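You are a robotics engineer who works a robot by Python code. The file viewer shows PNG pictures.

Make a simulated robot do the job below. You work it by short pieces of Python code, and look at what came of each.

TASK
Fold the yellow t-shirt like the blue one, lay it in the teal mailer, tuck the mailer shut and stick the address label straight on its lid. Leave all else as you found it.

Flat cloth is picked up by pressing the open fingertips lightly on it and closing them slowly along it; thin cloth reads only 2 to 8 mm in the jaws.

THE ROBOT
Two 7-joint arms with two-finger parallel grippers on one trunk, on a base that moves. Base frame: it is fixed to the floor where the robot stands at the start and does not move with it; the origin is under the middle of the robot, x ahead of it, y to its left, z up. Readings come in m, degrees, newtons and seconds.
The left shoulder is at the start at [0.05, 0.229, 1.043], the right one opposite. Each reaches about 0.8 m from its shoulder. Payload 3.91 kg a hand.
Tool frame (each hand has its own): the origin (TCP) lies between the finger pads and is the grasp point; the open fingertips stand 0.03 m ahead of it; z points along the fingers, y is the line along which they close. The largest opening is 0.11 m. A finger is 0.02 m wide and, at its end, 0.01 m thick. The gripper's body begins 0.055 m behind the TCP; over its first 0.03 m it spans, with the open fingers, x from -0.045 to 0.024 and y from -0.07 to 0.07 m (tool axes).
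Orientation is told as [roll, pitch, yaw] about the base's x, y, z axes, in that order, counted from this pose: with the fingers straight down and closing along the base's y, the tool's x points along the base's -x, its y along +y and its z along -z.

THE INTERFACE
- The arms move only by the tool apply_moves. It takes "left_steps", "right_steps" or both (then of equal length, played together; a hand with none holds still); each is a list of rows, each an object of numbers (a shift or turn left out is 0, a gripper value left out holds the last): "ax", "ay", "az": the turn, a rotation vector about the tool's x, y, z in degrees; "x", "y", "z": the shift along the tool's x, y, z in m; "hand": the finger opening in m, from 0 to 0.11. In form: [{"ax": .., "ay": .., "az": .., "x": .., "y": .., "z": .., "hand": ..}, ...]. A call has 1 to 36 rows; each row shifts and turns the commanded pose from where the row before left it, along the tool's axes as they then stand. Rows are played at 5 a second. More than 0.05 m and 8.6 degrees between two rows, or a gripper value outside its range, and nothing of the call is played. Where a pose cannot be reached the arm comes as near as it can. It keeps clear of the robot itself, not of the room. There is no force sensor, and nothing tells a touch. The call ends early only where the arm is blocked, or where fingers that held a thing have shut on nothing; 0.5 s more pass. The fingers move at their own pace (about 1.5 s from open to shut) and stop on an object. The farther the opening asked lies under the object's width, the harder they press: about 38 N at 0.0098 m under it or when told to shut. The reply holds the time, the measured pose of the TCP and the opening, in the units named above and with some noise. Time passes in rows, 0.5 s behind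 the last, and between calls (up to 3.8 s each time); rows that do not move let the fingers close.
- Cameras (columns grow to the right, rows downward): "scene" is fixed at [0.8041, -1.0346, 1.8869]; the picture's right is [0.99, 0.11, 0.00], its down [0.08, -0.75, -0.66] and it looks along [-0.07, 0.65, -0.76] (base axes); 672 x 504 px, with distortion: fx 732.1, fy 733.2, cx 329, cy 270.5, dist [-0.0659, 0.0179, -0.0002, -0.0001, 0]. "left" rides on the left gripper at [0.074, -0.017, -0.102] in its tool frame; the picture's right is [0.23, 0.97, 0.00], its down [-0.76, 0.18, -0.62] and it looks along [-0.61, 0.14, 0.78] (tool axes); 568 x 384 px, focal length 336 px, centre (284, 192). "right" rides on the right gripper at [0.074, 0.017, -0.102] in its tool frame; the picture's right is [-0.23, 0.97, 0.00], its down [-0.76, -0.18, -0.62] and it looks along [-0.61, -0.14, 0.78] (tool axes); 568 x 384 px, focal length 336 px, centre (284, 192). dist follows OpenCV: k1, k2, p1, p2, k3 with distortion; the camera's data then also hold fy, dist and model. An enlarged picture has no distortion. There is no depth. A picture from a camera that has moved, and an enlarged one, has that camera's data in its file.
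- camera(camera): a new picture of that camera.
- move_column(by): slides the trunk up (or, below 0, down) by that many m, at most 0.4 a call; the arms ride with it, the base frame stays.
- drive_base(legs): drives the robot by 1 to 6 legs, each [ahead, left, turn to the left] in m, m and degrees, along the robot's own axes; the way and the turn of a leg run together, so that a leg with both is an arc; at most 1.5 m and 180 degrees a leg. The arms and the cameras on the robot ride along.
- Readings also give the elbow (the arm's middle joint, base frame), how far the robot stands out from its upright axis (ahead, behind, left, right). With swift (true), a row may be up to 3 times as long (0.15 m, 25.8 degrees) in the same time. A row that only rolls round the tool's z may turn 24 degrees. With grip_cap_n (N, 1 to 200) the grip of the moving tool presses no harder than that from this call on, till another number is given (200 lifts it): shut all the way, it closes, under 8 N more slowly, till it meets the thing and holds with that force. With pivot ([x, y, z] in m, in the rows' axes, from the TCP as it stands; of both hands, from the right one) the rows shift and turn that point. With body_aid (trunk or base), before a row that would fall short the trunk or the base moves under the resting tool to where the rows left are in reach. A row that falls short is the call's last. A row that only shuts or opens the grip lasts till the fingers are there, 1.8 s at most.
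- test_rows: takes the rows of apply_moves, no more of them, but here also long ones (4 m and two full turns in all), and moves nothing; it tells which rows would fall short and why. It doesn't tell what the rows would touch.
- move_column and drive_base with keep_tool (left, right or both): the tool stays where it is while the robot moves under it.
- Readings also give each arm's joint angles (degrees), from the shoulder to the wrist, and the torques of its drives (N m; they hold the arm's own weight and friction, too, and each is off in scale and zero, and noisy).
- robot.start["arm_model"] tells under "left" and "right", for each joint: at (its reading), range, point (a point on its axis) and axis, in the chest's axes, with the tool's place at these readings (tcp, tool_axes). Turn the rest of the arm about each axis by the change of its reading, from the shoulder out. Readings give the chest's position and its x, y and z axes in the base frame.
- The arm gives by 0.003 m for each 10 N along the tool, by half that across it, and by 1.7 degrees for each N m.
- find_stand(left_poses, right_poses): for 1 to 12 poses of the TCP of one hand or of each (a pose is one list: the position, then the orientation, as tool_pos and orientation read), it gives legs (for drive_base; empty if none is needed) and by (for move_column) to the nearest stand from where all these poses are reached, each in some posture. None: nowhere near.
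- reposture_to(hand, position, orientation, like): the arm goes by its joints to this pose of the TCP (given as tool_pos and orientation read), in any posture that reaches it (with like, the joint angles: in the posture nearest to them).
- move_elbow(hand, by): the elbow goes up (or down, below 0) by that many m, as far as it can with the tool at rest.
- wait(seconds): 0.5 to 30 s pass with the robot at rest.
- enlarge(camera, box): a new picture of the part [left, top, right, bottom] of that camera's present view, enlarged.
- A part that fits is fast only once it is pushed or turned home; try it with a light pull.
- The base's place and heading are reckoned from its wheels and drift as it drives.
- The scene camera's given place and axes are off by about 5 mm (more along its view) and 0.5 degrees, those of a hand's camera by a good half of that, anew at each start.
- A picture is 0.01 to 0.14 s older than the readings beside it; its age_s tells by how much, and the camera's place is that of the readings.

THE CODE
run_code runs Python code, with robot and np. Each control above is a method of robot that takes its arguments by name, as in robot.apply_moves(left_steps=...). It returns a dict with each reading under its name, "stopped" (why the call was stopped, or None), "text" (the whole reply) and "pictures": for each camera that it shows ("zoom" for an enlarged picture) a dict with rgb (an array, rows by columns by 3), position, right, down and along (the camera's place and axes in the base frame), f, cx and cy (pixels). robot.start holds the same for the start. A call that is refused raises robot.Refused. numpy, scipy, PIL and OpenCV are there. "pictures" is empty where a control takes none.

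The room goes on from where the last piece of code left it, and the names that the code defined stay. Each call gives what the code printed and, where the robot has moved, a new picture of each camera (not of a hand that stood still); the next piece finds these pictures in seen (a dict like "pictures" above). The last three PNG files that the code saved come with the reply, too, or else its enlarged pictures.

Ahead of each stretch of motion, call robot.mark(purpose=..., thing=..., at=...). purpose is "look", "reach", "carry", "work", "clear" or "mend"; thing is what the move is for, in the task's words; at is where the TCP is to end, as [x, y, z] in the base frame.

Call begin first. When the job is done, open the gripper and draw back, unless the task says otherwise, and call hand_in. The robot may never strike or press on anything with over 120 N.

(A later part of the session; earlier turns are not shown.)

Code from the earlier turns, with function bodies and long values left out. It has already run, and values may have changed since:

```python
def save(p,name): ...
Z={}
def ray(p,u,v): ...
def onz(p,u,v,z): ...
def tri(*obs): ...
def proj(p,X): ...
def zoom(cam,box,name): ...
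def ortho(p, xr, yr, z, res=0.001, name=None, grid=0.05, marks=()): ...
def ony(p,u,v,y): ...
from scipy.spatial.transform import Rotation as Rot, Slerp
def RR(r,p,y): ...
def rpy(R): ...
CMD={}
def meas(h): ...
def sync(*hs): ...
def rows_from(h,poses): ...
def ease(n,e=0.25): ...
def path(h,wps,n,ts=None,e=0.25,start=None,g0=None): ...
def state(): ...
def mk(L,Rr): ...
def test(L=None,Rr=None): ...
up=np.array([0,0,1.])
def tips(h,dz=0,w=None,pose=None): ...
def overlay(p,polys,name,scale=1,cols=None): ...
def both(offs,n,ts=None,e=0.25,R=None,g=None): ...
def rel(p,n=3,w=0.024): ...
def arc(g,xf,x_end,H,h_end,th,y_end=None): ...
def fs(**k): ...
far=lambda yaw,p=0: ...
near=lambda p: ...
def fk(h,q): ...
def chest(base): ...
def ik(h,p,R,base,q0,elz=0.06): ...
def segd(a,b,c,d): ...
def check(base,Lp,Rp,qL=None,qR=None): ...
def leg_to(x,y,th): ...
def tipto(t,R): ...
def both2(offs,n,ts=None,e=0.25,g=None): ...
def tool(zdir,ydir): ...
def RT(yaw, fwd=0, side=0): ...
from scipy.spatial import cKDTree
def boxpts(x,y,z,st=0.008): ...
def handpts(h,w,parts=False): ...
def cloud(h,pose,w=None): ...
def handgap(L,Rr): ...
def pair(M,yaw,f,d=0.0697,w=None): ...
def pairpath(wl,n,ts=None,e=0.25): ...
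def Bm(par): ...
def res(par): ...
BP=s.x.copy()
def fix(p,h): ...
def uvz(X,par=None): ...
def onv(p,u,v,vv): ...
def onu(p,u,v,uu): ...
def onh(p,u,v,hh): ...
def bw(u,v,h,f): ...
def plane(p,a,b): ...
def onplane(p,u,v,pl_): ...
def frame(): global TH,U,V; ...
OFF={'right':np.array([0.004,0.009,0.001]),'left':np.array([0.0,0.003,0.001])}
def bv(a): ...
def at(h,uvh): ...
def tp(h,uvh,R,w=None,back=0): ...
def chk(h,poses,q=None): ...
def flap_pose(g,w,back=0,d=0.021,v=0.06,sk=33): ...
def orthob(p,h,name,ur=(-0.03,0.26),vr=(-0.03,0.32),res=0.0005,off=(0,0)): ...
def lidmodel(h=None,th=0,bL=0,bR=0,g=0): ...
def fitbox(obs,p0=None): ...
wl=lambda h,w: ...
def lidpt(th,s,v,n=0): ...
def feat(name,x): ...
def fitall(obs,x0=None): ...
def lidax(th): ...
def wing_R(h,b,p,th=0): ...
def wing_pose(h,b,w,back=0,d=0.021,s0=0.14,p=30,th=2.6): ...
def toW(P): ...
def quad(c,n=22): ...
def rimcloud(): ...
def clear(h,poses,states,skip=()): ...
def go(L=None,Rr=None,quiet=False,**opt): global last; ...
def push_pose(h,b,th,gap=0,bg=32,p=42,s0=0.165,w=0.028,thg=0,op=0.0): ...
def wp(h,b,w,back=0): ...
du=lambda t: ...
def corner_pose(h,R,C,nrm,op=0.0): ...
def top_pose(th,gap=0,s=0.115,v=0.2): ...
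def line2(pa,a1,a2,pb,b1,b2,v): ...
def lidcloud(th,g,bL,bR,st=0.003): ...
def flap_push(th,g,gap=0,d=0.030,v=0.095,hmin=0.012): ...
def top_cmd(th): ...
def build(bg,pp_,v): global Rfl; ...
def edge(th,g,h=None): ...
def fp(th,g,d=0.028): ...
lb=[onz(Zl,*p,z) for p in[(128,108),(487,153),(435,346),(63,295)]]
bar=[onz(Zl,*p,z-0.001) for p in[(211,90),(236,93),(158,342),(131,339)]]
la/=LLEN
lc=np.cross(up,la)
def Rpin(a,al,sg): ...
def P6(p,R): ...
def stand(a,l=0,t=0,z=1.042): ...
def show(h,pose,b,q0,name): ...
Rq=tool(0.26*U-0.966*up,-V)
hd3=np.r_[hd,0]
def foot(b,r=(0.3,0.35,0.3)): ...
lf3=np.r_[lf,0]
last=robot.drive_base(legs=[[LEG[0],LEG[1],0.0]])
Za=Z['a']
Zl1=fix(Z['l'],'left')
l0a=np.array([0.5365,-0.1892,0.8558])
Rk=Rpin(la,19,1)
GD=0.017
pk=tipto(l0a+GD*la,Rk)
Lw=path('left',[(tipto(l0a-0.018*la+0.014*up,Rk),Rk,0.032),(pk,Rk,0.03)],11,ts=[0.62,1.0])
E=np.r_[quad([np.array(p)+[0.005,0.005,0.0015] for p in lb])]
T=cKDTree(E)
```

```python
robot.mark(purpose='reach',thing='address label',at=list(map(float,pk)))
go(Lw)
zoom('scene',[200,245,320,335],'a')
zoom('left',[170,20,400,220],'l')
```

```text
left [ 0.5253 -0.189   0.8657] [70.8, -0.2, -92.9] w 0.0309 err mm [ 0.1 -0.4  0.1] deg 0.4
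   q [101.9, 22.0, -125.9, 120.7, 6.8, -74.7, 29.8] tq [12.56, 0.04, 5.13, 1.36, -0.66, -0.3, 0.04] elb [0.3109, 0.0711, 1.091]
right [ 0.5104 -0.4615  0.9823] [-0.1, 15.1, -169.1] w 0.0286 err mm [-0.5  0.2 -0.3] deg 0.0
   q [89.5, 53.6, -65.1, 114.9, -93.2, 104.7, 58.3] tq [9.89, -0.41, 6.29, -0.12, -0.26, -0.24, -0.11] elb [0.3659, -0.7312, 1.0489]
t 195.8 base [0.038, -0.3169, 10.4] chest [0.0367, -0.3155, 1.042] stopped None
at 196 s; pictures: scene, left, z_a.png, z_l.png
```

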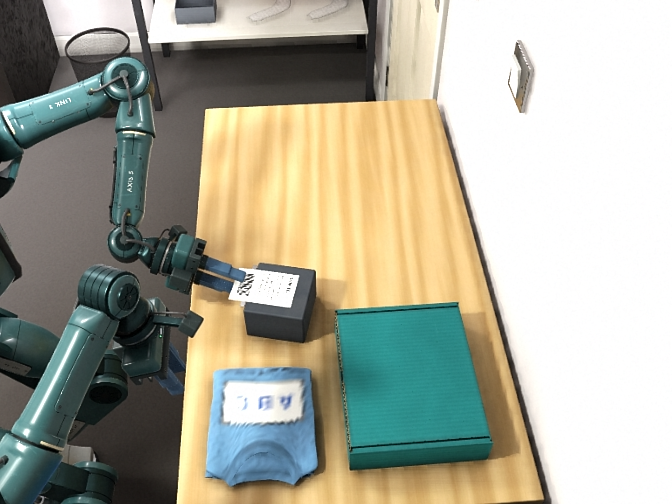

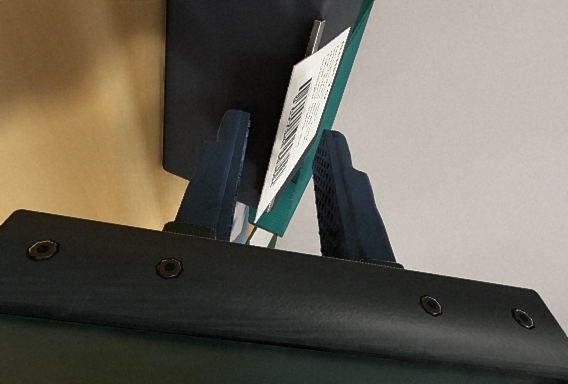

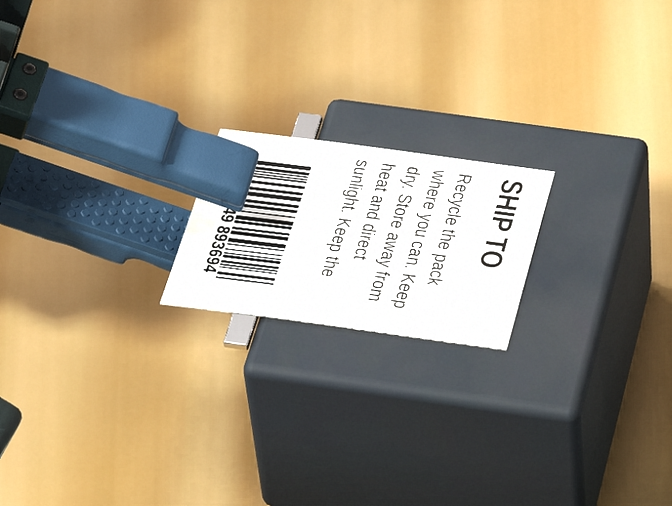

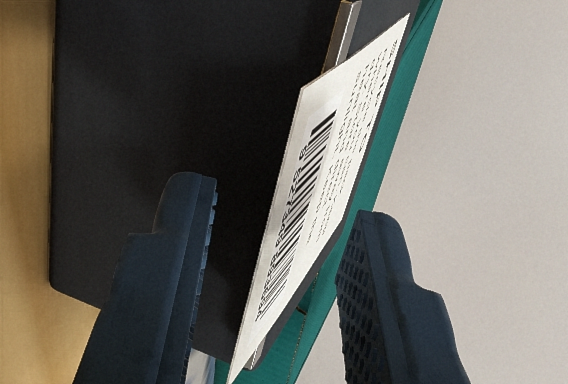

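```python
Zl2=fix(Z['l'],'left');Lp2=fix(seen['left'],'left')
X,e=tri((Zl1,191.5,333.5),(Lp2,255.5,223));print('near right',X,e)
X2,e=tri((Zl1,410,228),(Zl2,346,213));print('far right',X2,e)
p,R=meas('left')
for z in(0.855,0.856,0.857):
    a=onz(Zl2,301,88,z);b=onz(Lp2,255.5,223,z);c=onz(Zl2,409,13,z)
    print(z,a,b,c,np.linalg.norm(a-b),np.linalg.norm(a-c),'end centre in tool',R.T@((a+b)/2-p))
print(R.T@(X+0.038*lc-p))
```

```text
near right [ 0.5339 -0.2263  0.8563] [0.0001, 0.0001]
far right [ 0.6484 -0.2339  0.8573] [0.0013, 0.0013]
0.855 [ 0.5411 -0.1527  0.855 ] [ 0.5392 -0.232   0.855 ] [ 0.6666 -0.1633  0.855 ] 0.07927197666725377 0.12589940429977792 end centre in tool [-0.0025 -0.0052  0.0177]
0.856 [ 0.537  -0.1512  0.856 ] [ 0.5352 -0.2275  0.856 ] [ 0.6579 -0.1614  0.856 ] 0.07640248594961825 0.1213420917767097 end centre in tool [ 0.0002 -0.0056  0.0134]
0.857 [ 0.5329 -0.1496  0.857 ] [ 0.5311 -0.2231  0.857 ] [ 0.6492 -0.1595  0.857 ] 0.07353299523198283 0.11678477925364146 end centre in tool [ 0.003  -0.006   0.0091]
[ 0.0013 -0.0054  0.0131]
at 196 s; pictures: none, as the robot has not moved
```

```python
robot.mark(purpose='reach',thing='address label',at=list(map(float,pk)))
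go([(pk,Rk,0.0)],grip_cap_n=200)
zoom('scene',[200,245,320,335],'a')
zoom('left',[170,20,400,220],'l')
```

```text
left [ 0.5257 -0.189   0.8725] [72.8, 0.0, -92.9] w 0.0 err mm [ 0.5 -0.4  6.9] deg 1.8
   q [101.9, 22.0, -125.9, 120.8, 5.0, -75.8, 30.1] tq [6.82, -0.67, 1.0, 3.0, 1.39, 0.93, 0.24] elb [0.3111, 0.071, 1.092]
right [ 0.5099 -0.4616  0.9826] [-0.1, 15.2, -169.1] w 0.0286 err mm [-1.   0.1  0. ] deg 0.1
   q [89.5, 53.7, -65.1, 114.9, -93.2, 104.6, 58.3] tq [9.58, -0.4, 6.1, -0.17, -0.24, -0.29, -0.12] elb [0.3648, -0.731, 1.049]
t 196.6 base [0.038, -0.3169, 10.4] chest [0.0362, -0.3155, 1.0422] stopped None
at 197 s; pictures: scene, left, z_a.png, z_l.png
```

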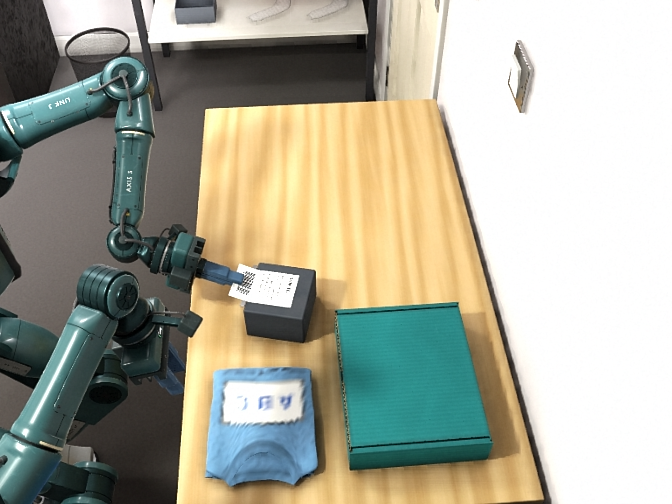

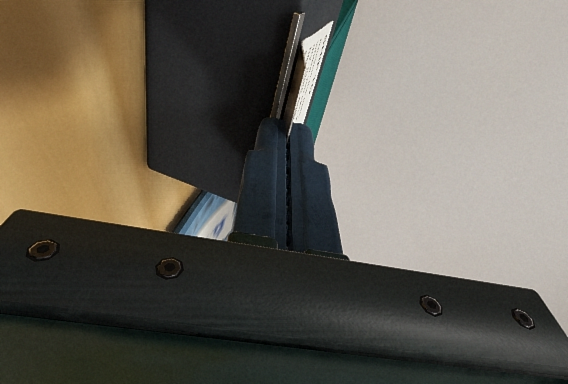

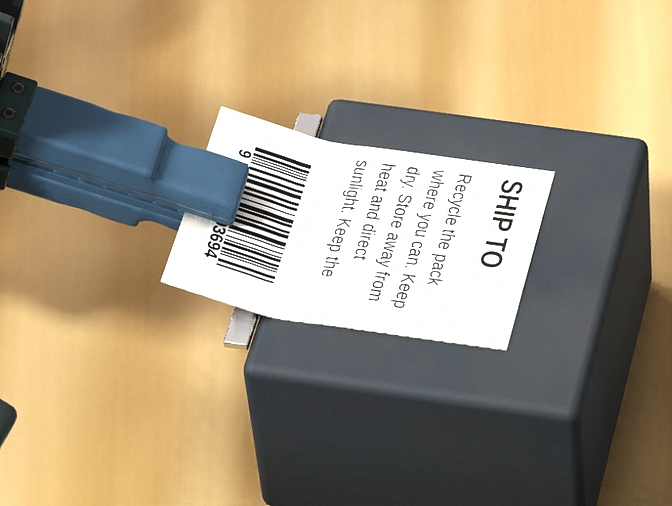

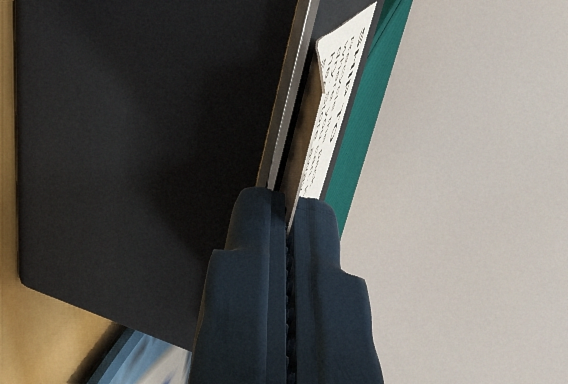

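```python
p,R=meas('left');HG=np.array([0,0,0.051]);hg0=p+R@HG;print(hg0,(hg0-l0a)@la)
def peel(z,al):
    x=z*z/(2*0.055) if z<0.025 else 0.025**2/0.11+(z-0.025)*0.42
    Rx=Rpin(la,al,1);return (hg0+x*la+z*up-Rx@HG,Rx,None)
zs=0.028*ease(8,0.25)
Lw=[peel(z,18+7*z/0.028) for z in zs]
robot.mark(purpose='work',thing='address label',at=list(map(float,Lw[-1][0])))
go(Lw)
zoom('scene',[200,240,330,338],'a')
zoom('left',[170,0,400,200],'l')
```

```text
[ 0.5744 -0.1915  0.8574] 0.03792397121562288
left [ 0.5344 -0.1895  0.9065] [65.2, 0.1, -93.1] w 0.0 err mm [-0.7 -0.2 -0.5] deg 0.2
   q [109.2, 23.9, -121.2, 120.5, 21.6, -67.9, 22.2] tq [13.51, 1.16, 5.37, 0.42, -0.71, -0.19, 0.04] elb [0.2981, 0.077, 1.1281]
right [ 0.5105 -0.4615  0.9824] [-0.1, 15.1, -169.1] w 0.0286 err mm [-0.4  0.2 -0.2] deg 0.0
   q [89.5, 53.6, -65.1, 114.9, -93.2, 104.7, 58.3] tq [9.94, -0.63, 6.22, -0.06, -0.26, -0.27, -0.11] elb [0.366, -0.7312, 1.0491]
t 198.5 base [0.038, -0.3169, 10.4] chest [0.037, -0.3154, 1.0422] stopped None
at 199 s; pictures: scene, left, z_a.png, z_l.png
```

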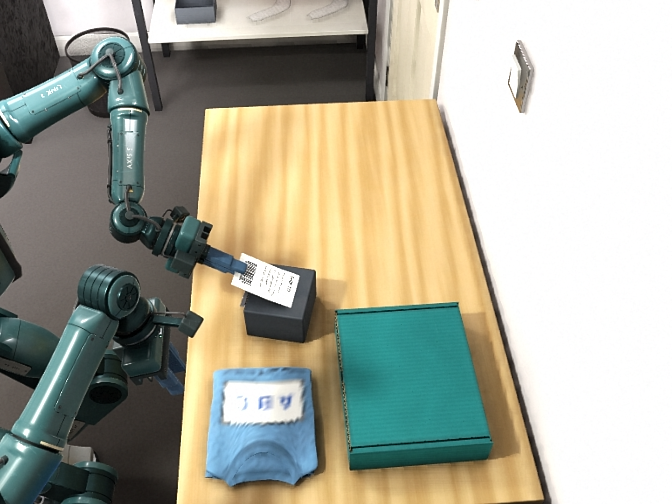

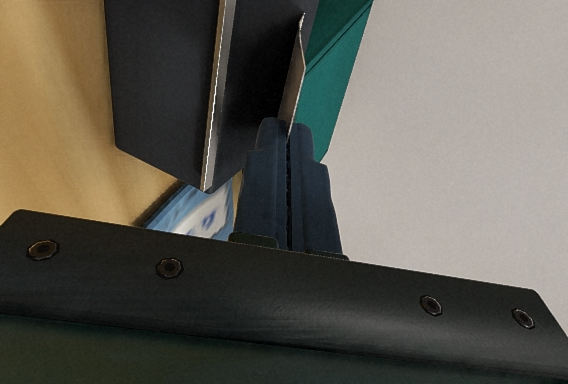

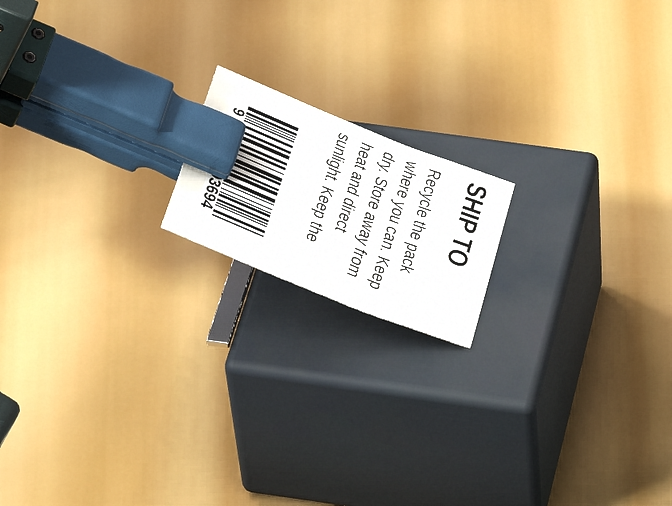

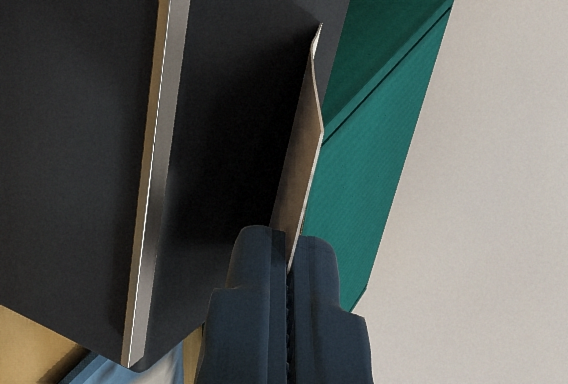

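```python
p,R=CMD['left'];tip0=p+0.03*R[:,2]
Rc=Rpin(U,27,1)
Rm=Rpin(la,26,1)
Lw=path('left',[(tipto(tip0+0.006*la+0.02*up,Rm),Rm,None),(tipto(tip0+np.array([0.045,-0.025,0.055]),Rc),Rc,None)],9,ts=[0.35,1.0])
test(Lw);print(handgap(Lw,[CMD['right']]*9))
ql=np.array(last['left_joint angles']);qr=np.array(last['right_joint angles'])
for a in(-0.12,-0.09,-0.06):
    show('left',(tipto(at('left',(0.073,0.142,0.079)),Rc),Rc),stand(a),ql,f'place {a}')
    show('left',(tipto(at('left',(-0.02,0.2,0.16)),Rc),Rc),stand(a),ql,f'retreat {a}')
    show('right',(tipto(at('right',(0.16,0.142,0.06)),Rq),Rq),stand(a),qr,f'press {a}')
a=(tipto(at('left',(0.073,0.142,0.079)),Rc),Rc,0.014);b=(tipto(at('right',(0.155,0.142,0.06)),Rq),Rq,0.036)
print(handgap([a],[b]))
```

```text
left_steps 9 max step 0.0148 2.89
every row is in reach
[0.179, 0.176, 0.173, 0.167, 0.157, 0.145, 0.13, 0.117, 0.112]
  place -0.12 left [  96.   -6. -113.   79.   34.  -73.   16.] 0.0 elb [0.36 0.18 0.03] wr [ 0.42 -0.09 -0.08]
  retreat -0.12 left [ 105.    8. -104.  110.   39.  -91.   18.] 0.0 elb [0.35 0.25 0.08] wr [ 0.32 -0.04  0.  ]
  press -0.12 right [  91.  -10.  -80.    8. -105.   77.   17.] 2.3 elb [ 0.35 -0.16  0.01] wr [ 0.65 -0.09  0.01]
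  place -0.09 left [  97.   -5. -112.   86.   33.  -78.   19.] 0.0 elb [0.36 0.18 0.03] wr [ 0.39 -0.09 -0.08]
  retreat -0.09 left [ 105.    7. -102.  115.   40.  -96.   21.] 0.0 elb [0.35 0.25 0.08] wr [ 0.29 -0.04  0.  ]
  press -0.09 right [  91.    6.  -88.   41. -100.   79.   35.] 0.0 elb [ 0.36 -0.24  0.  ] wr [ 0.62 -0.09  0.01]
  place -0.06 left [  97.   -5. -111.   92.   33.  -83.   21.] 0.0 elb [0.36 0.19 0.03] wr [ 0.36 -0.09 -0.08]
  retreat -0.06 left [ 105.    6. -101.  120.   41. -101.   24.] 0.0 elb [0.35 0.24 0.08] wr [ 0.26 -0.04  0.  ]
  press -0.06 right [ 92.  13. -91.  57. -99.  80.  44.] 0.0 elb [ 0.36 -0.28  0.01] wr [ 0.59 -0.09  0.01]
[0.039]
at 199 s; pictures: scene
```

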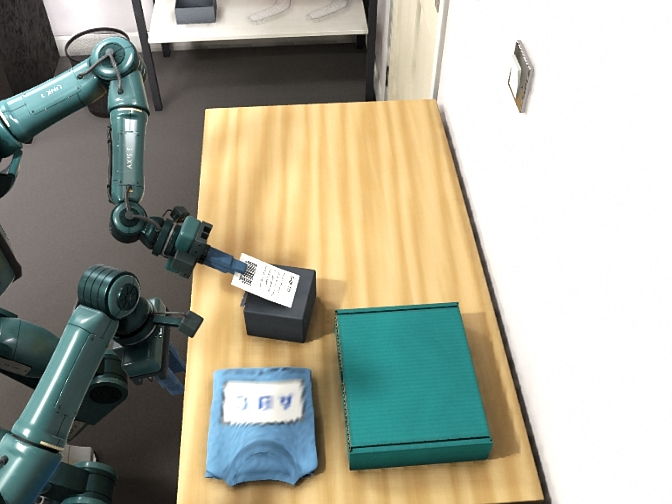

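```python
robot.mark(purpose='carry',thing='address label',at=list(map(float,Lw[-1][0])))
go(Lw)
zoom('scene',[215,205,365,340],'a')
zoom('left',[170,0,400,200],'l')
```

```text
left [ 0.5814 -0.2205  0.963 ] [63.1, -0.1, -79.3] w 0.0 err mm [0.4 0.3 0.1] deg 0.1
   q [113.6, 11.1, -113.6, 103.8, 43.1, -75.2, 18.1] tq [13.62, 1.16, 5.2, -0.28, -0.79, -0.18, 0.04] elb [0.3181, 0.011, 1.1572]
right [ 0.5105 -0.4616  0.9823] [-0.1, 15.1, -169.1] w 0.0286 err mm [-0.4  0.1 -0.3] deg 0.0
   q [89.6, 53.6, -65.0, 114.9, -93.1, 104.7, 58.3] tq [9.92, -0.41, 6.09, -0.11, -0.25, -0.29, -0.12] elb [0.366, -0.7312, 1.0491]
t 201.4 base [0.038, -0.3169, 10.4] chest [0.037, -0.3154, 1.0418] stopped None
at 201 s; pictures: scene, left, z_a.png, z_l.png
```

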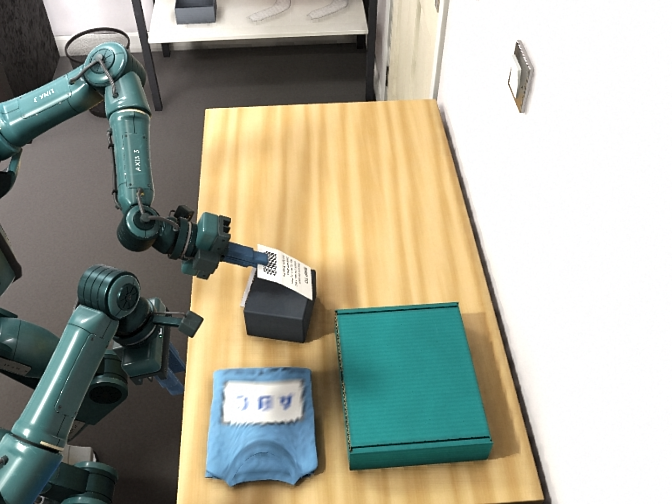

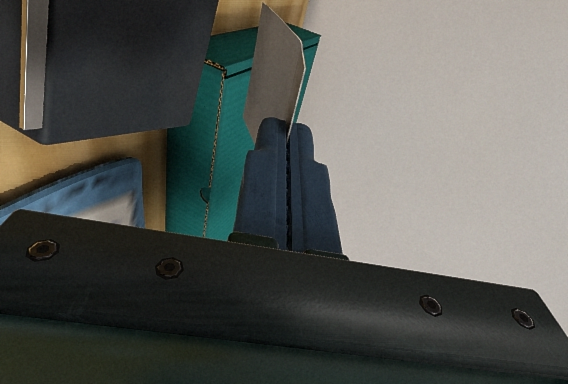

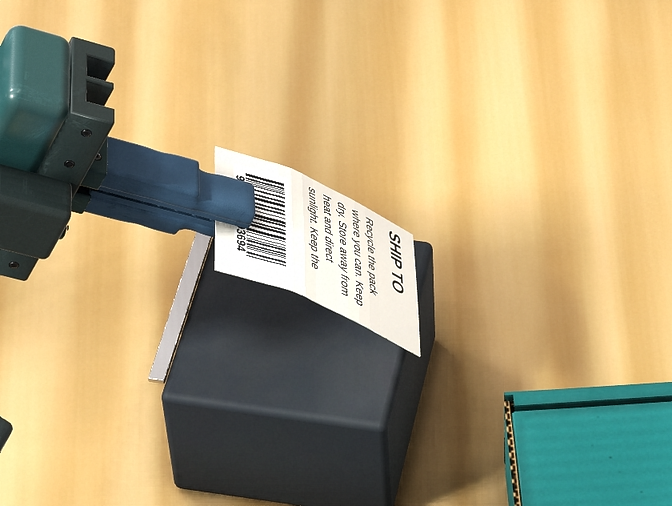

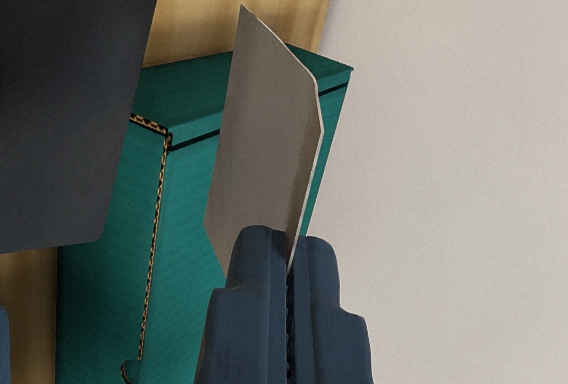

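```python
Za=Z['a'];Zl3=fix(Z['l'],'left');p,R=meas('left')
def intool(X): return R.T@(X-p)
for nm,uv in(('endL',(323,132)),('k1',(315,80)),('k2',(296,57)),('tipL',(241,4))):
    print(nm,np.round(intool(onplane(Zl3,*uv,(p+0.039*R[:,0],R[:,0]))),4))
print('tipR',np.round(intool(onplane(Zl3,204,226,(p-0.037*R[:,0],R[:,0]))),4))
o=np.array([0.005,0.005,0.001])
Zo=dict(Za);Zo['position']=np.array(Za['position'])+o
for nm,a,b in(('endL',(215.5,147),(323,132)),('tipL',(412,206),(241,4)),('tipR',(420,356),(204,226))):
    X,e=tri((Zo,*a),(Zl3,*b));print(nm,X,np.round(intool(X),4),e)
a=onplane(Zo,215.5,147,(p,R[:,1]));b=onplane(Zo,215.5,270,(p,R[:,1]));c=onplane(Zo,305,295,(p,R[:,1]))
print(intool(a),intool(b),intool(c),np.degrees(np.arctan2(*(R.T@(a-b))[[2,0]])))
```

```text
endL [ 0.039  -0.0019  0.0104]
k1 [ 0.039 -0.002  0.043]
k2 [ 0.039  -0.0059  0.059 ]
tipL [ 0.039  -0.0211  0.1049]
tipR [-0.037  -0.0211  0.1173]
endL [ 0.5879 -0.1804  0.9555] [ 0.0382 -0.0004  0.0157] [0.0012, 0.0012]
tipL [ 0.6735 -0.1609  0.894 ] [ 0.0416 -0.0155  0.1218] [0.008, 0.008]
tipR [ 0.6897 -0.2406  0.8886] [-0.0397 -0.02    0.1253] [0.0018, 0.0018]
[0.0396 0.     0.016 ] [-0.0362  0.      0.0152] [-0.0371 -0.      0.0589] 0.6394380750581958
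at 201 s; pictures: none, as the robot has not moved
```

```python
sb=stand(-0.07,0.0);lg=leg_to(sb[0],sb[1],last['robot x, y, heading'][2]);print(lg)
tgt=CMD['left'][0]+lg[0]*hd3+lg[1]*lf3
robot.mark(purpose='carry',thing='address label',at=list(map(float,tgt)))
last=robot.drive_base(legs=[lg]);sync();state()
zoom('scene',[300,230,520,480],'a')
```

```text
[0.2018460852330007, -0.08025217098880198, 0.0]
left [ 0.7967 -0.264   0.9629] [63.1, -0.1, -79.3] w 0.0 err mm [0. 0. 0.] deg 0.0
   q [113.6, 11.0, -113.6, 103.8, 43.1, -75.3, 18.1] tq [14.34, 2.04, 5.38, -0.38, -0.85, -0.16, 0.07] elb [0.5328, -0.0321, 1.1569]
right [ 0.726  -0.5046  0.9825] [-0.1, 15.1, -169.1] w 0.0286 err mm [0. 0. 0.] deg 0.0
   q [89.6, 53.6, -65.0, 114.9, -93.1, 104.7, 58.3] tq [10.05, -0.46, 6.14, -0.11, -0.29, -0.27, -0.15] elb [0.5809, -0.7741, 1.0491]
t 203.3 base [0.2525, -0.3544, 10.3] chest [0.2521, -0.3584, 1.0419] stopped None
at 203 s; pictures: scene, right, left, z_a.png
```

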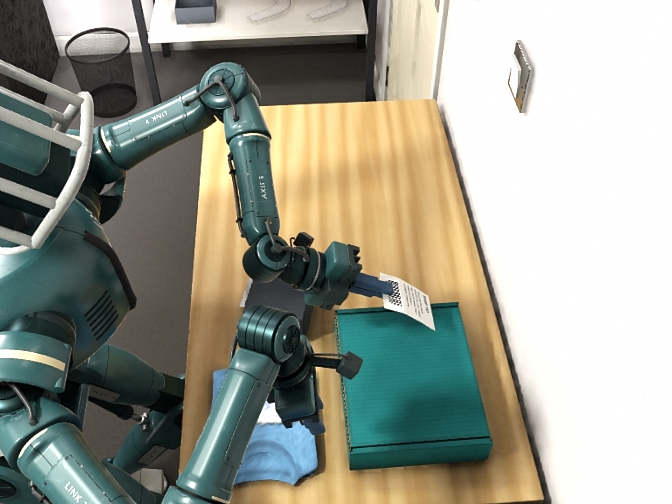

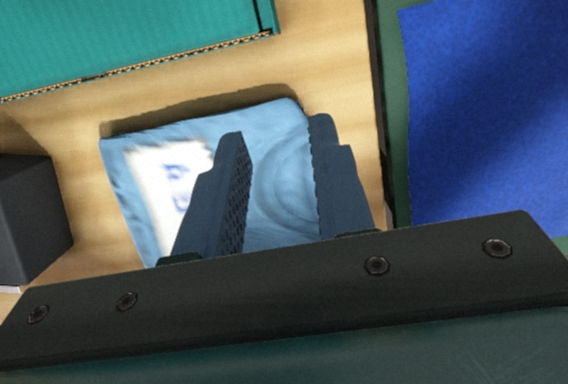

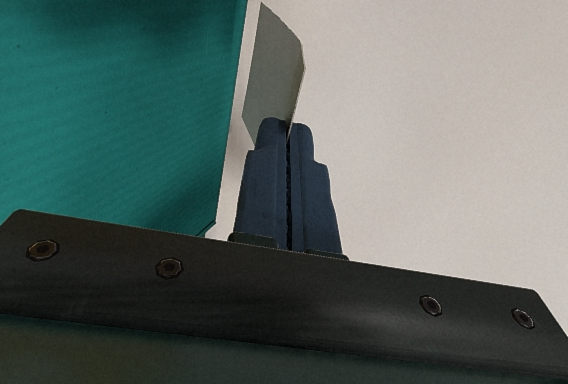

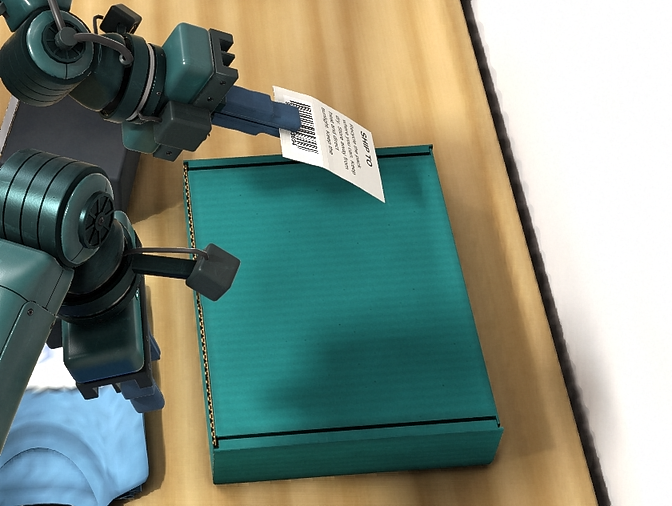

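```python
Za=Z['a'];S=seen['scene']
ST=fitall([(Za,(214,484),'FRb'),(Za,(215,449),'FRt'),(Za,(488,464),'BRb'),(Za,(503,428),'BRt'),(Za,(183,159),'FLt'),(Za,(433,145),'BLt')],[BP[0],BP[1],BP[2],90,90,90,90])
BP[:3]=ST[:3];frame()
Rp=fix(seen['right'],'right');Lp=fix(seen['left'],'left')
zoom('right',[0,0,300,150],'d');Zd=fix(Z['d'],'right')
overlay(Zd,lidmodel('right',90,90,90,90)[-1:],'o.png',2)
overlay(Za,lidmodel(None,90,90,90,90)[-1:]+tips('left')+tips('right'),'o2.png',2)
overlay(Lp,lidmodel('left',90,90,90,90)[-1:],'o3.png',2)
```

```text
box [ 0.7769 -0.503 ] 10.91 lid,flap,wingL,wingR [90. 90. 90. 90.] res [-1.6 -0.5 -1.1  0.1  2.5 -0.8  0.1  0.3  0.4  1.  -0.3 -0.3] moved [-0.0027  0.0101]
at 203 s; pictures: o.png, o2.png, o3.png
```

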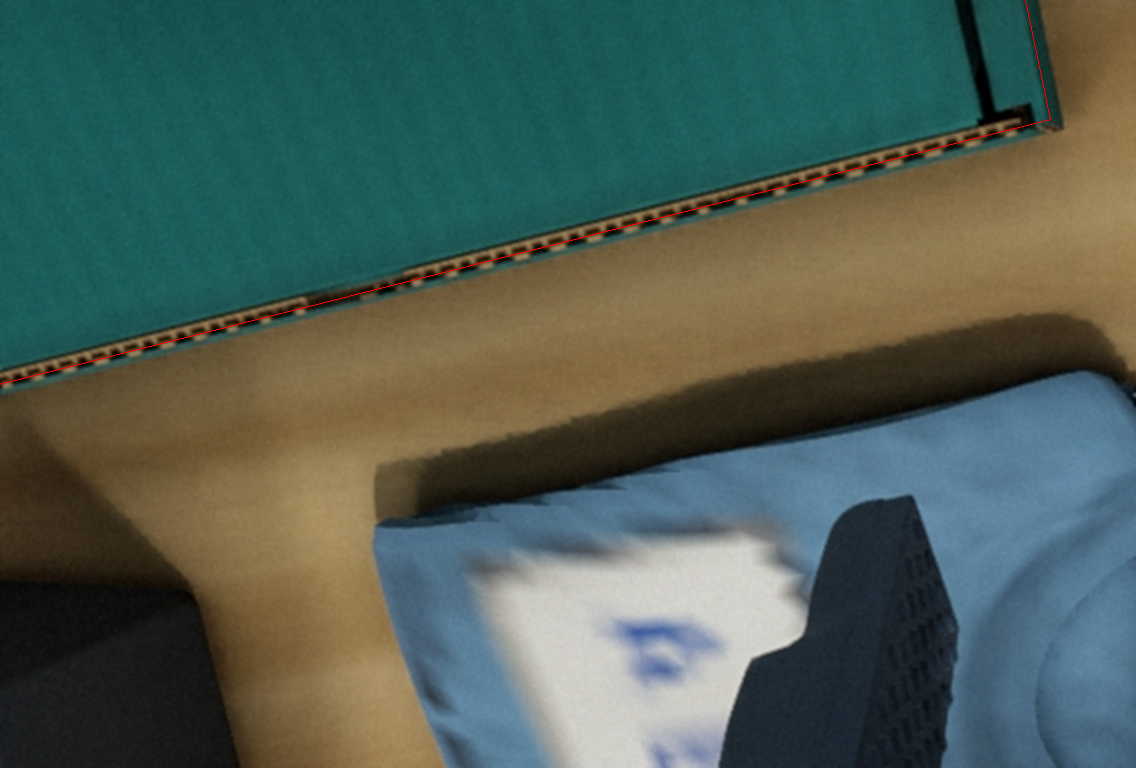

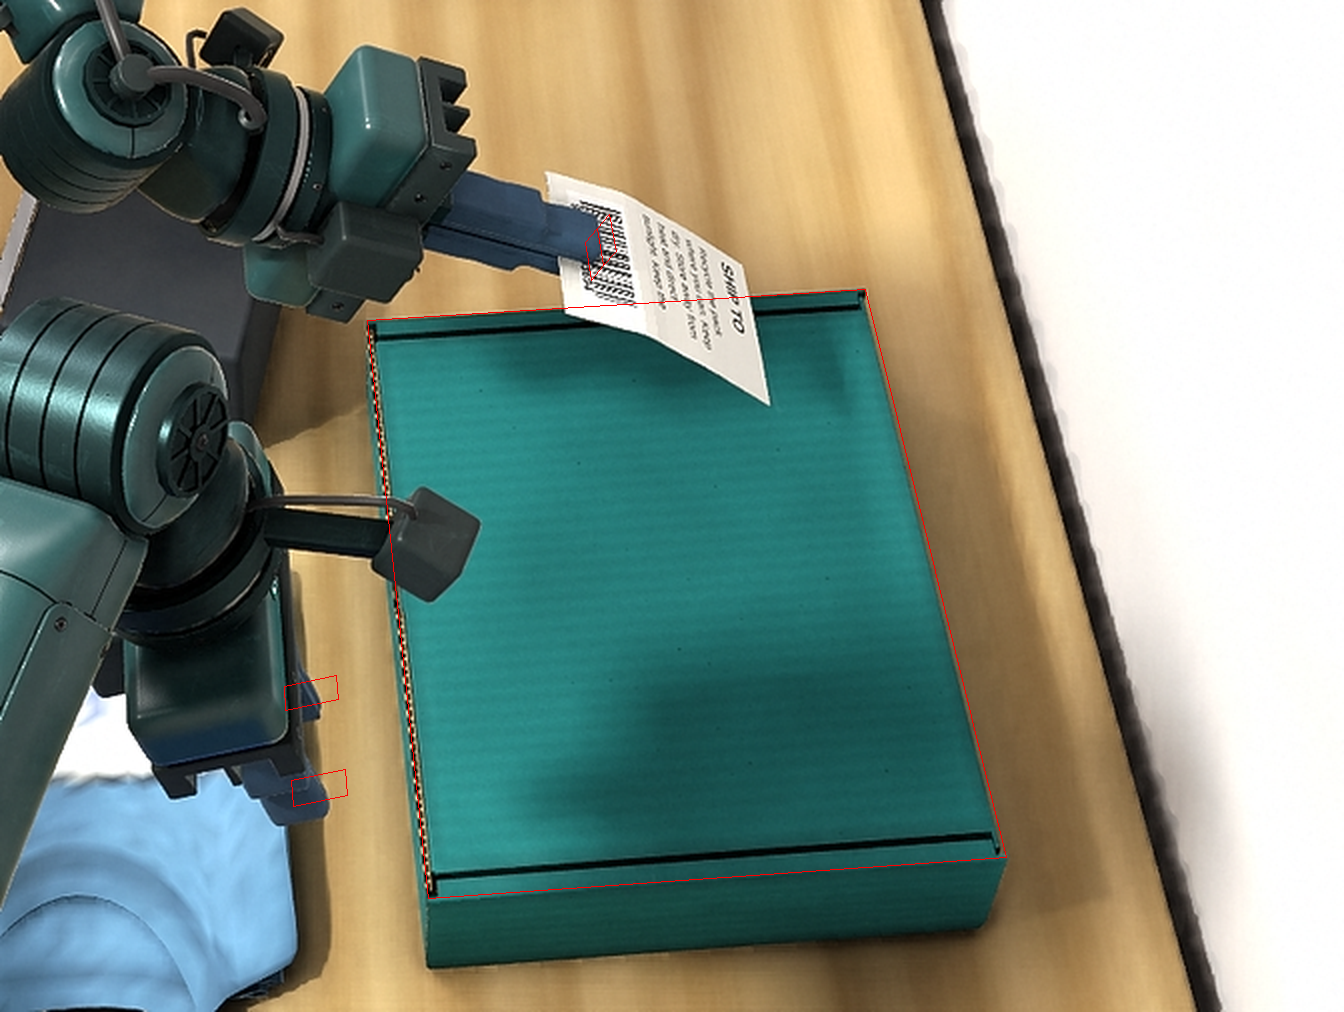

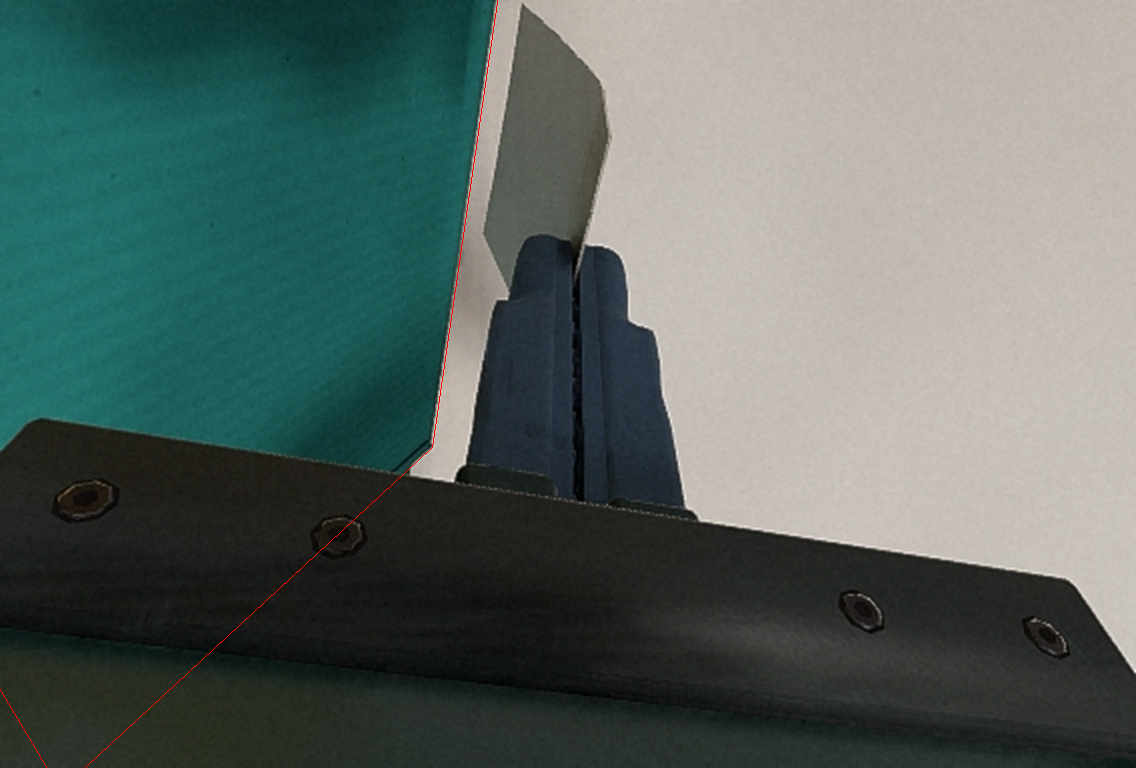

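```python
c=proj(S,np.array([CMD['left'][0]+0.07*CMD['left'][1][:,2]]))[0]
Zb=zoom('scene',[int(c[0]-48),int(c[1]-34),int(c[0]+48),int(c[1]+38)],'b')
```

```text
at 203 s; pictures: z_b.png
```

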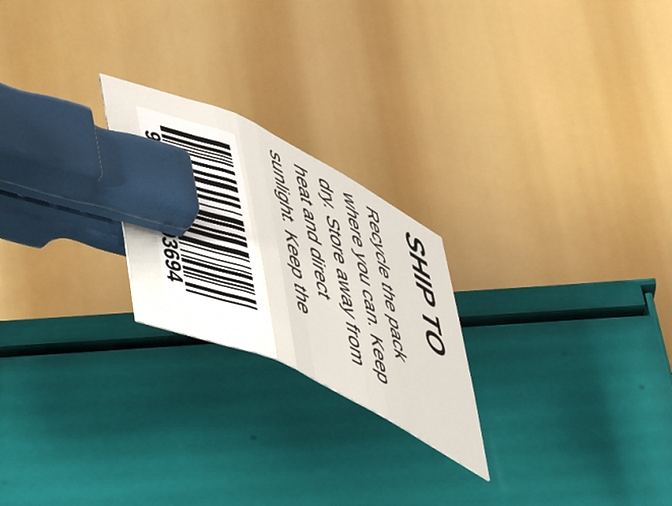

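```python
def yawof(a,b): d=a-b;return np.degrees(np.arctan2(d[1],d[0]))-90
a,b=onz(Zb,99.5,73,0.955),onz(Zb,134,321,0.955);print('near',uvz(a),uvz(b),np.linalg.norm(a-b),yawof(a,b))
a2,b2=onz(Zb,441,237,0.887),onz(Zb,489.5,481,0.887);print('far',uvz(a2),uvz(b2),np.linalg.norm(a2-b2),yawof(a2,b2))
print('box',np.degrees(BP[2]),'front',yawof(onz(Za,183,159,0.841),onz(Za,215,449,0.841)),'back',yawof(onz(Za,433,145,0.841),onz(Za,503,428,0.841)))
p,R=meas('left');print('arm: end',uvz(p+0.014*R[:,2]),'far',uvz(p+R@[0,-0.021,0.122]))
```

```text
near [0.0731 0.2691 0.1735] [0.0718 0.1931 0.1735] 0.07603789143364025 9.892263226206424
far [0.1629 0.2663 0.1055] [0.162  0.1902 0.1055] 0.07613763718485354 10.20353977368437
box 10.906410079601088 front 11.139754454793106 back 10.858774908197248
arm: end [0.0771 0.2309 0.1751] far [0.164  0.2305 0.1075]
at 203 s; pictures: none, as the robot has not moved
```

```python
OFF['left']=np.array([0.004,0.0005,0.0015])
Ul=Rot.from_euler('z',10.7+0.9,degrees=True).apply([1,0,0])
Rc2=Rpin(Ul,22,1);HG=np.array([0,0,0.0515]);HT=0.0605;UF=0.1715
def hold(hh,ch): return at('left',(UF-np.sqrt(ch*ch-hh*hh),0.142,HT+hh))-Rc2@HG
wl=[(hold(0.0464,0.0729)+bv([0.002,0.012,0.022]),Rc2,None),(hold(0.0464,0.0729),Rc2,None),(hold(0.036,0.0743),Rc2,None),(hold(0.024,0.075),Rc2,None),(hold(0.0105,0.075),Rc2,None)]
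N=22
Lw=path('left',wl,N,ts=[0.42,0.62,0.74,0.86,1.0],e=0.2)
Rq=tool(0.225*U-0.974*up,-V)
wr=[(tipto(at('right',(0.11,0.02,0.165)),Rq),Rq,0.036),(tipto(at('right',(0.155,0.09,0.135)),Rq),Rq,0.036),(tipto(at('right',(0.155,0.142,0.095)),Rq),Rq,0.036)]
Rw=path('right',wr,N,ts=[0.5,0.78,1.0],e=0.2)
test(Lw,Rw);print(handgap(Lw,Rw))
for i,pz in enumerate(Lw):
    if i%2:print(i,np.round(uvz(pz[0]+pz[1]@[0,-0.022,0.121])-OFF['left'],3),np.round(uvz(Rw[i][0]+0.03*Rw[i][1][:,2])-OFF['right'],3))
clear('left',Lw,[(90,90,90,90)]*N);print(round(float(cloud('left',Lw[-1])[:,2].min()),3))
chk('left',Lw[-1:]);chk('right',Rw[-1:])
```

```text
left_steps 22 max step 0.0122 0.63
right_steps 22 max step 0.0195 0.22
every row is in reach
[0.108, 0.102, 0.094, 0.083, 0.071, 0.062, 0.056, 0.055, 0.047, 0.04, 0.039, 0.043, 0.051, 0.05, 0.054, 0.06, 0.065, 0.067, 0.068, 0.067, 0.065, 0.064]
1 [0.161 0.22  0.104] [-0.031 -0.002  0.171]
3 [0.165 0.199 0.1  ] [ 0.004 -0.005  0.171]
5 [0.17  0.178 0.095] [ 0.041 -0.003  0.17 ]
7 [0.173 0.163 0.088] [0.073 0.004 0.168]
9 [0.173 0.152 0.08 ] [0.1   0.014 0.166]
11 [0.172 0.145 0.068] [0.12  0.029 0.162]
13 [0.17  0.142 0.057] [0.141 0.056 0.152]
15 [0.161 0.143 0.048] [0.154 0.086 0.137]
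17 [0.156 0.143 0.037] [0.158 0.112 0.12 ]
19 [0.154 0.143 0.028] [0.157 0.133 0.103]
21 [0.153 0.143 0.025] [0.155 0.142 0.095]
left {('fing', 'lid'): (0.0105, 21)}
0.829
left [  97.   -7. -115.   88.   29.  -83.   24.] 0.0 elbow [-0.1313  0.4132  0.2878] wrist [-0.1226  0.1397  0.163 ]
right [ 94.  10. -88.  50. -96.  85.  40.] 0.0 elbow [-0.1329 -0.0252  0.285 ] wrist [0.1104 0.1496 0.3104]
at 203 s; pictures: scene
```

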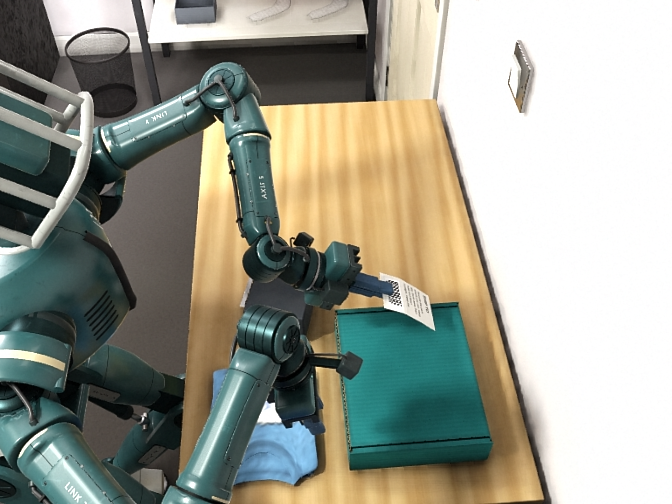

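```python
wl=[(hold(0.0464,0.0729)+bv([0.001,0.012,0.026]),Rc2,None),(hold(0.0464,0.0729)+bv([0,0.0003,0.009]),Rc2,None),(hold(0.0464,0.0729),Rc2,None),(hold(0.036,0.0743),Rc2,None),(hold(0.024,0.075),Rc2,None),(hold(0.0105,0.075),Rc2,None)]
Lw=path('left',wl,N,ts=[0.38,0.55,0.65,0.76,0.87,1.0],e=0.2)
print(handgap(Lw,Rw))
assert min(handgap(Lw,Rw))>0.025
robot.mark(purpose='carry',thing='address label',at=list(map(float,Lw[-1][0])))
go(Lw,Rw)
zoom('scene',[330,310,490,430],'a')
```

```text
[0.107, 0.101, 0.092, 0.08, 0.068, 0.058, 0.053, 0.053, 0.043, 0.037, 0.037, 0.042, 0.05, 0.048, 0.051, 0.059, 0.064, 0.067, 0.068, 0.067, 0.065, 0.064]
left [ 0.8017 -0.3539  0.8733] [67.8, -0.1, -78.6] w 0.0 err mm [-0.9 -0.4  0. ] deg 0.3
   q [101.2, -8.6, -119.2, 88.8, 33.8, -80.7, 28.8] tq [14.35, 2.28, 4.98, 0.09, -0.81, -0.43, 0.17] elb [0.5671, -0.1329, 1.091]
right [ 0.8996 -0.3275  0.907 ] [-0.1, 12.9, -169.1] w 0.0343 err mm [ 0.6 -0.4  0.3] deg 0.1
   q [89.0, 9.2, -75.1, 49.7, -108.3, 90.4, 38.1] tq [15.96, -0.39, 4.91, 1.71, -0.19, -0.3, -0.12] elb [0.652, -0.549, 1.0411]
t 208.5 base [0.2512, -0.3573, 10.6] chest [0.2525, -0.3586, 1.0414] stopped None
at 209 s; pictures: scene, right, left, z_a.png
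```

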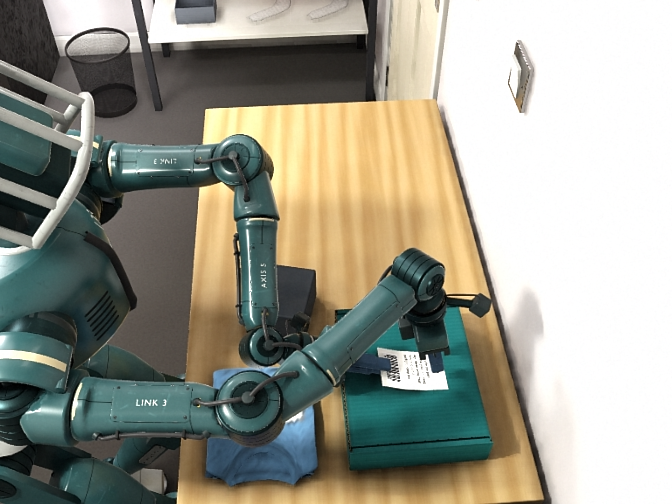

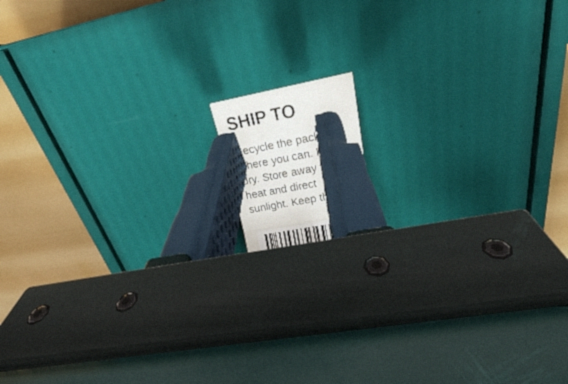

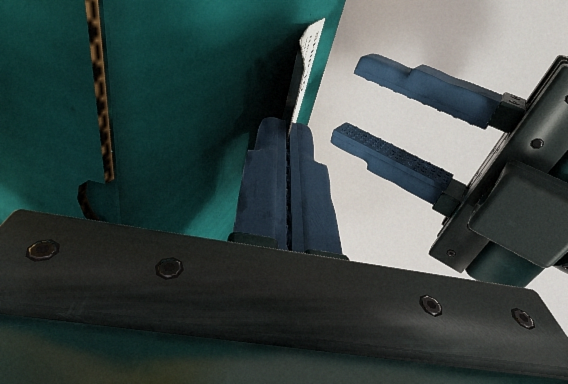

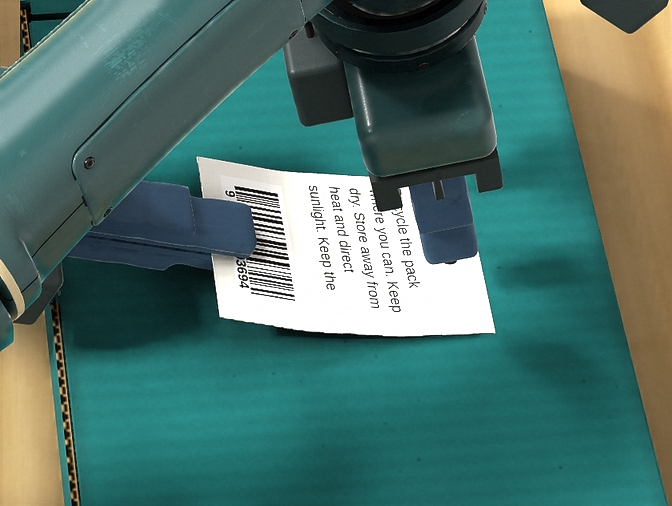

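```python
Za=Z['a'];Rp=fix(seen['right'],'right')
zoom('right',[180,50,390,190],'d');Zd=fix(Z['d'],'right')
zr=0.7815+HT+0.001
a,b=onz(Rp,210,103,zr),onz(Rp,352.5,72,zr);print('far edge',uvz(a)-OFF['right'],uvz(b)-OFF['right'],np.linalg.norm(a-b),yawof(a,b))
g1,g2=onz(Rp,4,50,zr),onz(Rp,118,268,zr);g3,g4=onz(Rp,549,0,zr),onz(Rp,528,205,zr)
print('lid side gaps',yawof(g1,g2)+90,yawof(g3,g4)+90,uvz(g1)-OFF['right'],uvz(g3)-OFF['right'])
n1,n2=onz(Za,196.5,157,0.7815+HT+0.024),onz(Za,219,318,0.7815+HT+0.024);print('near',uvz(n1),uvz(n2),yawof(n1,n2),uvz(onz(Za,495,333,0.7815+HT)))
```

```text
far edge [0.173  0.1779 0.0605] [0.1724 0.1028 0.0605] 0.07511924625549145 10.443323862430063
lid side gaps 9.990184467486898 10.610517172580614 [0.2209 0.2737 0.0605] [0.184  0.0139 0.0605]
near [0.0628 0.1785 0.0845] [0.0624 0.1022 0.0845] 10.56984870079529 [0.1739 0.1016 0.0605]
at 209 s; pictures: z_d.png
```

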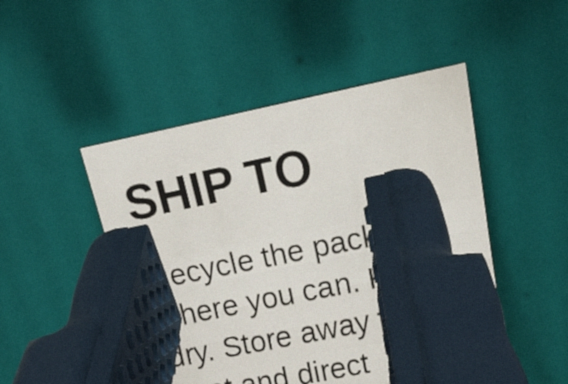

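```python
def dab(u,dz): return tipto(at('right',(u+0.008,0.1403,HT+0.0016+dz)),Rq)
Rw=path('right',[(dab(0.162,0.008),Rq,None),(dab(0.162,-0.003),Rq,None)],7,ts=[0.55,1.0])
robot.mark(purpose='work',thing='address label',at=list(map(float,Rw[-1][0])))
go(None,Rw)
zoom('scene',[330,310,490,430],'a')
```

```text
left [ 0.802  -0.3538  0.8738] [67.9, -0.1, -78.6] w 0.0 err mm [-0.6 -0.3  0.5] deg 0.2
   q [101.2, -8.6, -119.2, 88.7, 33.8, -80.6, 28.8] tq [14.01, 1.11, 4.79, -0.07, -0.77, -0.3, 0.03] elb [0.5671, -0.1329, 1.091]
right [ 0.9137 -0.3257  0.8757] [-0.2, 13.0, -169.1] w 0.0343 err mm [-0.3  0.3  4.9] deg 0.2
   q [86.8, 6.6, -76.2, 43.3, -109.3, 86.1, 34.8] tq [11.3, -0.68, 3.0, 1.45, -0.15, -0.43, -0.07] elb [0.6511, -0.5349, 1.029]
t 210.0 base [0.2512, -0.3573, 10.6] chest [0.252, -0.3587, 1.0416] stopped None
at 210 s; pictures: scene, right, z_a.png
```

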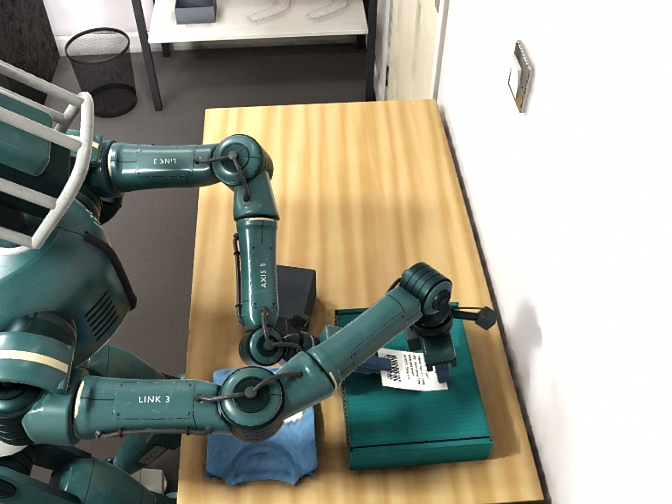

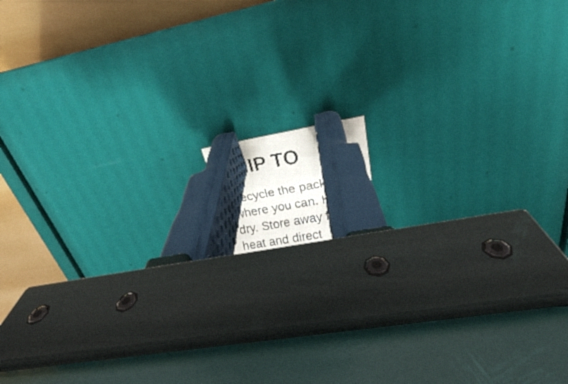

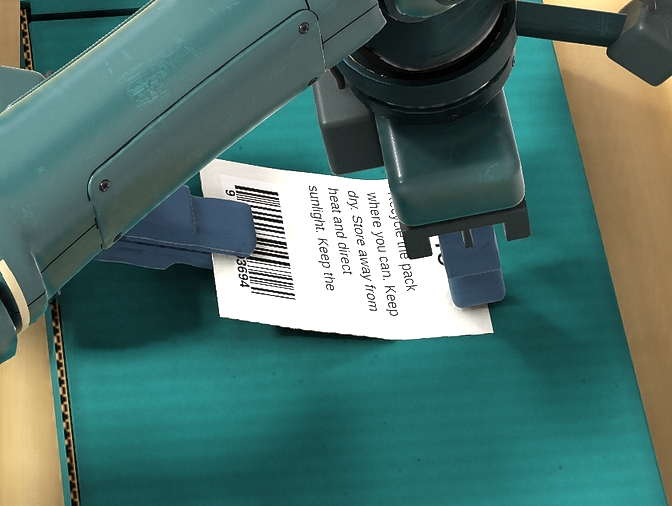

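```python
p,R=CMD['left']
Rpk=Rpin(Ul,32,1)
Lw=[(p,R,0.014)]+path('left',[(p-0.028*R[:,2]+0.001*up,R,0.014),(p-0.055*R[:,2]+bv([0,0.02,0.015]),R,0.02),(tipto(at('left',(0.0,0.31,0.17)),Rpk),Rpk,0.06)],14,ts=[0.27,0.48,1.0],g0=0.014)
test(Lw);print(handgap(Lw,[CMD['right']]*len(Lw)));clear('left',Lw,[(90,90,90,90)]*len(Lw))
print([round(float(cloud('left',x)[:,2].min()),3) for x in Lw]);chk('left',Lw[4::5])
```

```text
left_steps 15 max step 0.0306 1.68
every row is in reach
[0.047, 0.048, 0.05, 0.052, 0.056, 0.06, 0.067, 0.073, 0.075, 0.078, 0.087, 0.1, 0.109, 0.12, 0.126]
left {('fing', 'lid'): (0.0041, 1)}
[0.829, 0.829, 0.83, 0.833, 0.838, 0.845, 0.856, 0.867, 0.88, 0.892, 0.9, 0.907, 0.913, 0.917, 0.919]
left [  98.   -7. -113.   93.   30.  -87.   25.] 0.0 elbow [-0.1331  0.4139  0.2933] wrist [-0.1452  0.1388  0.1725]
left [ 101.    6. -105.  112.   35.  -96.   21.] 0.0 elbow [-0.1314  0.4803  0.3155] wrist [-0.1837  0.1961  0.2323]
left [ 106.   30. -100.  128.   43.  -91.   12.] 0.0 elbow [-0.1676  0.6046  0.3361] wrist [-0.1825  0.3082  0.2881]
at 210 s; pictures: scene
```

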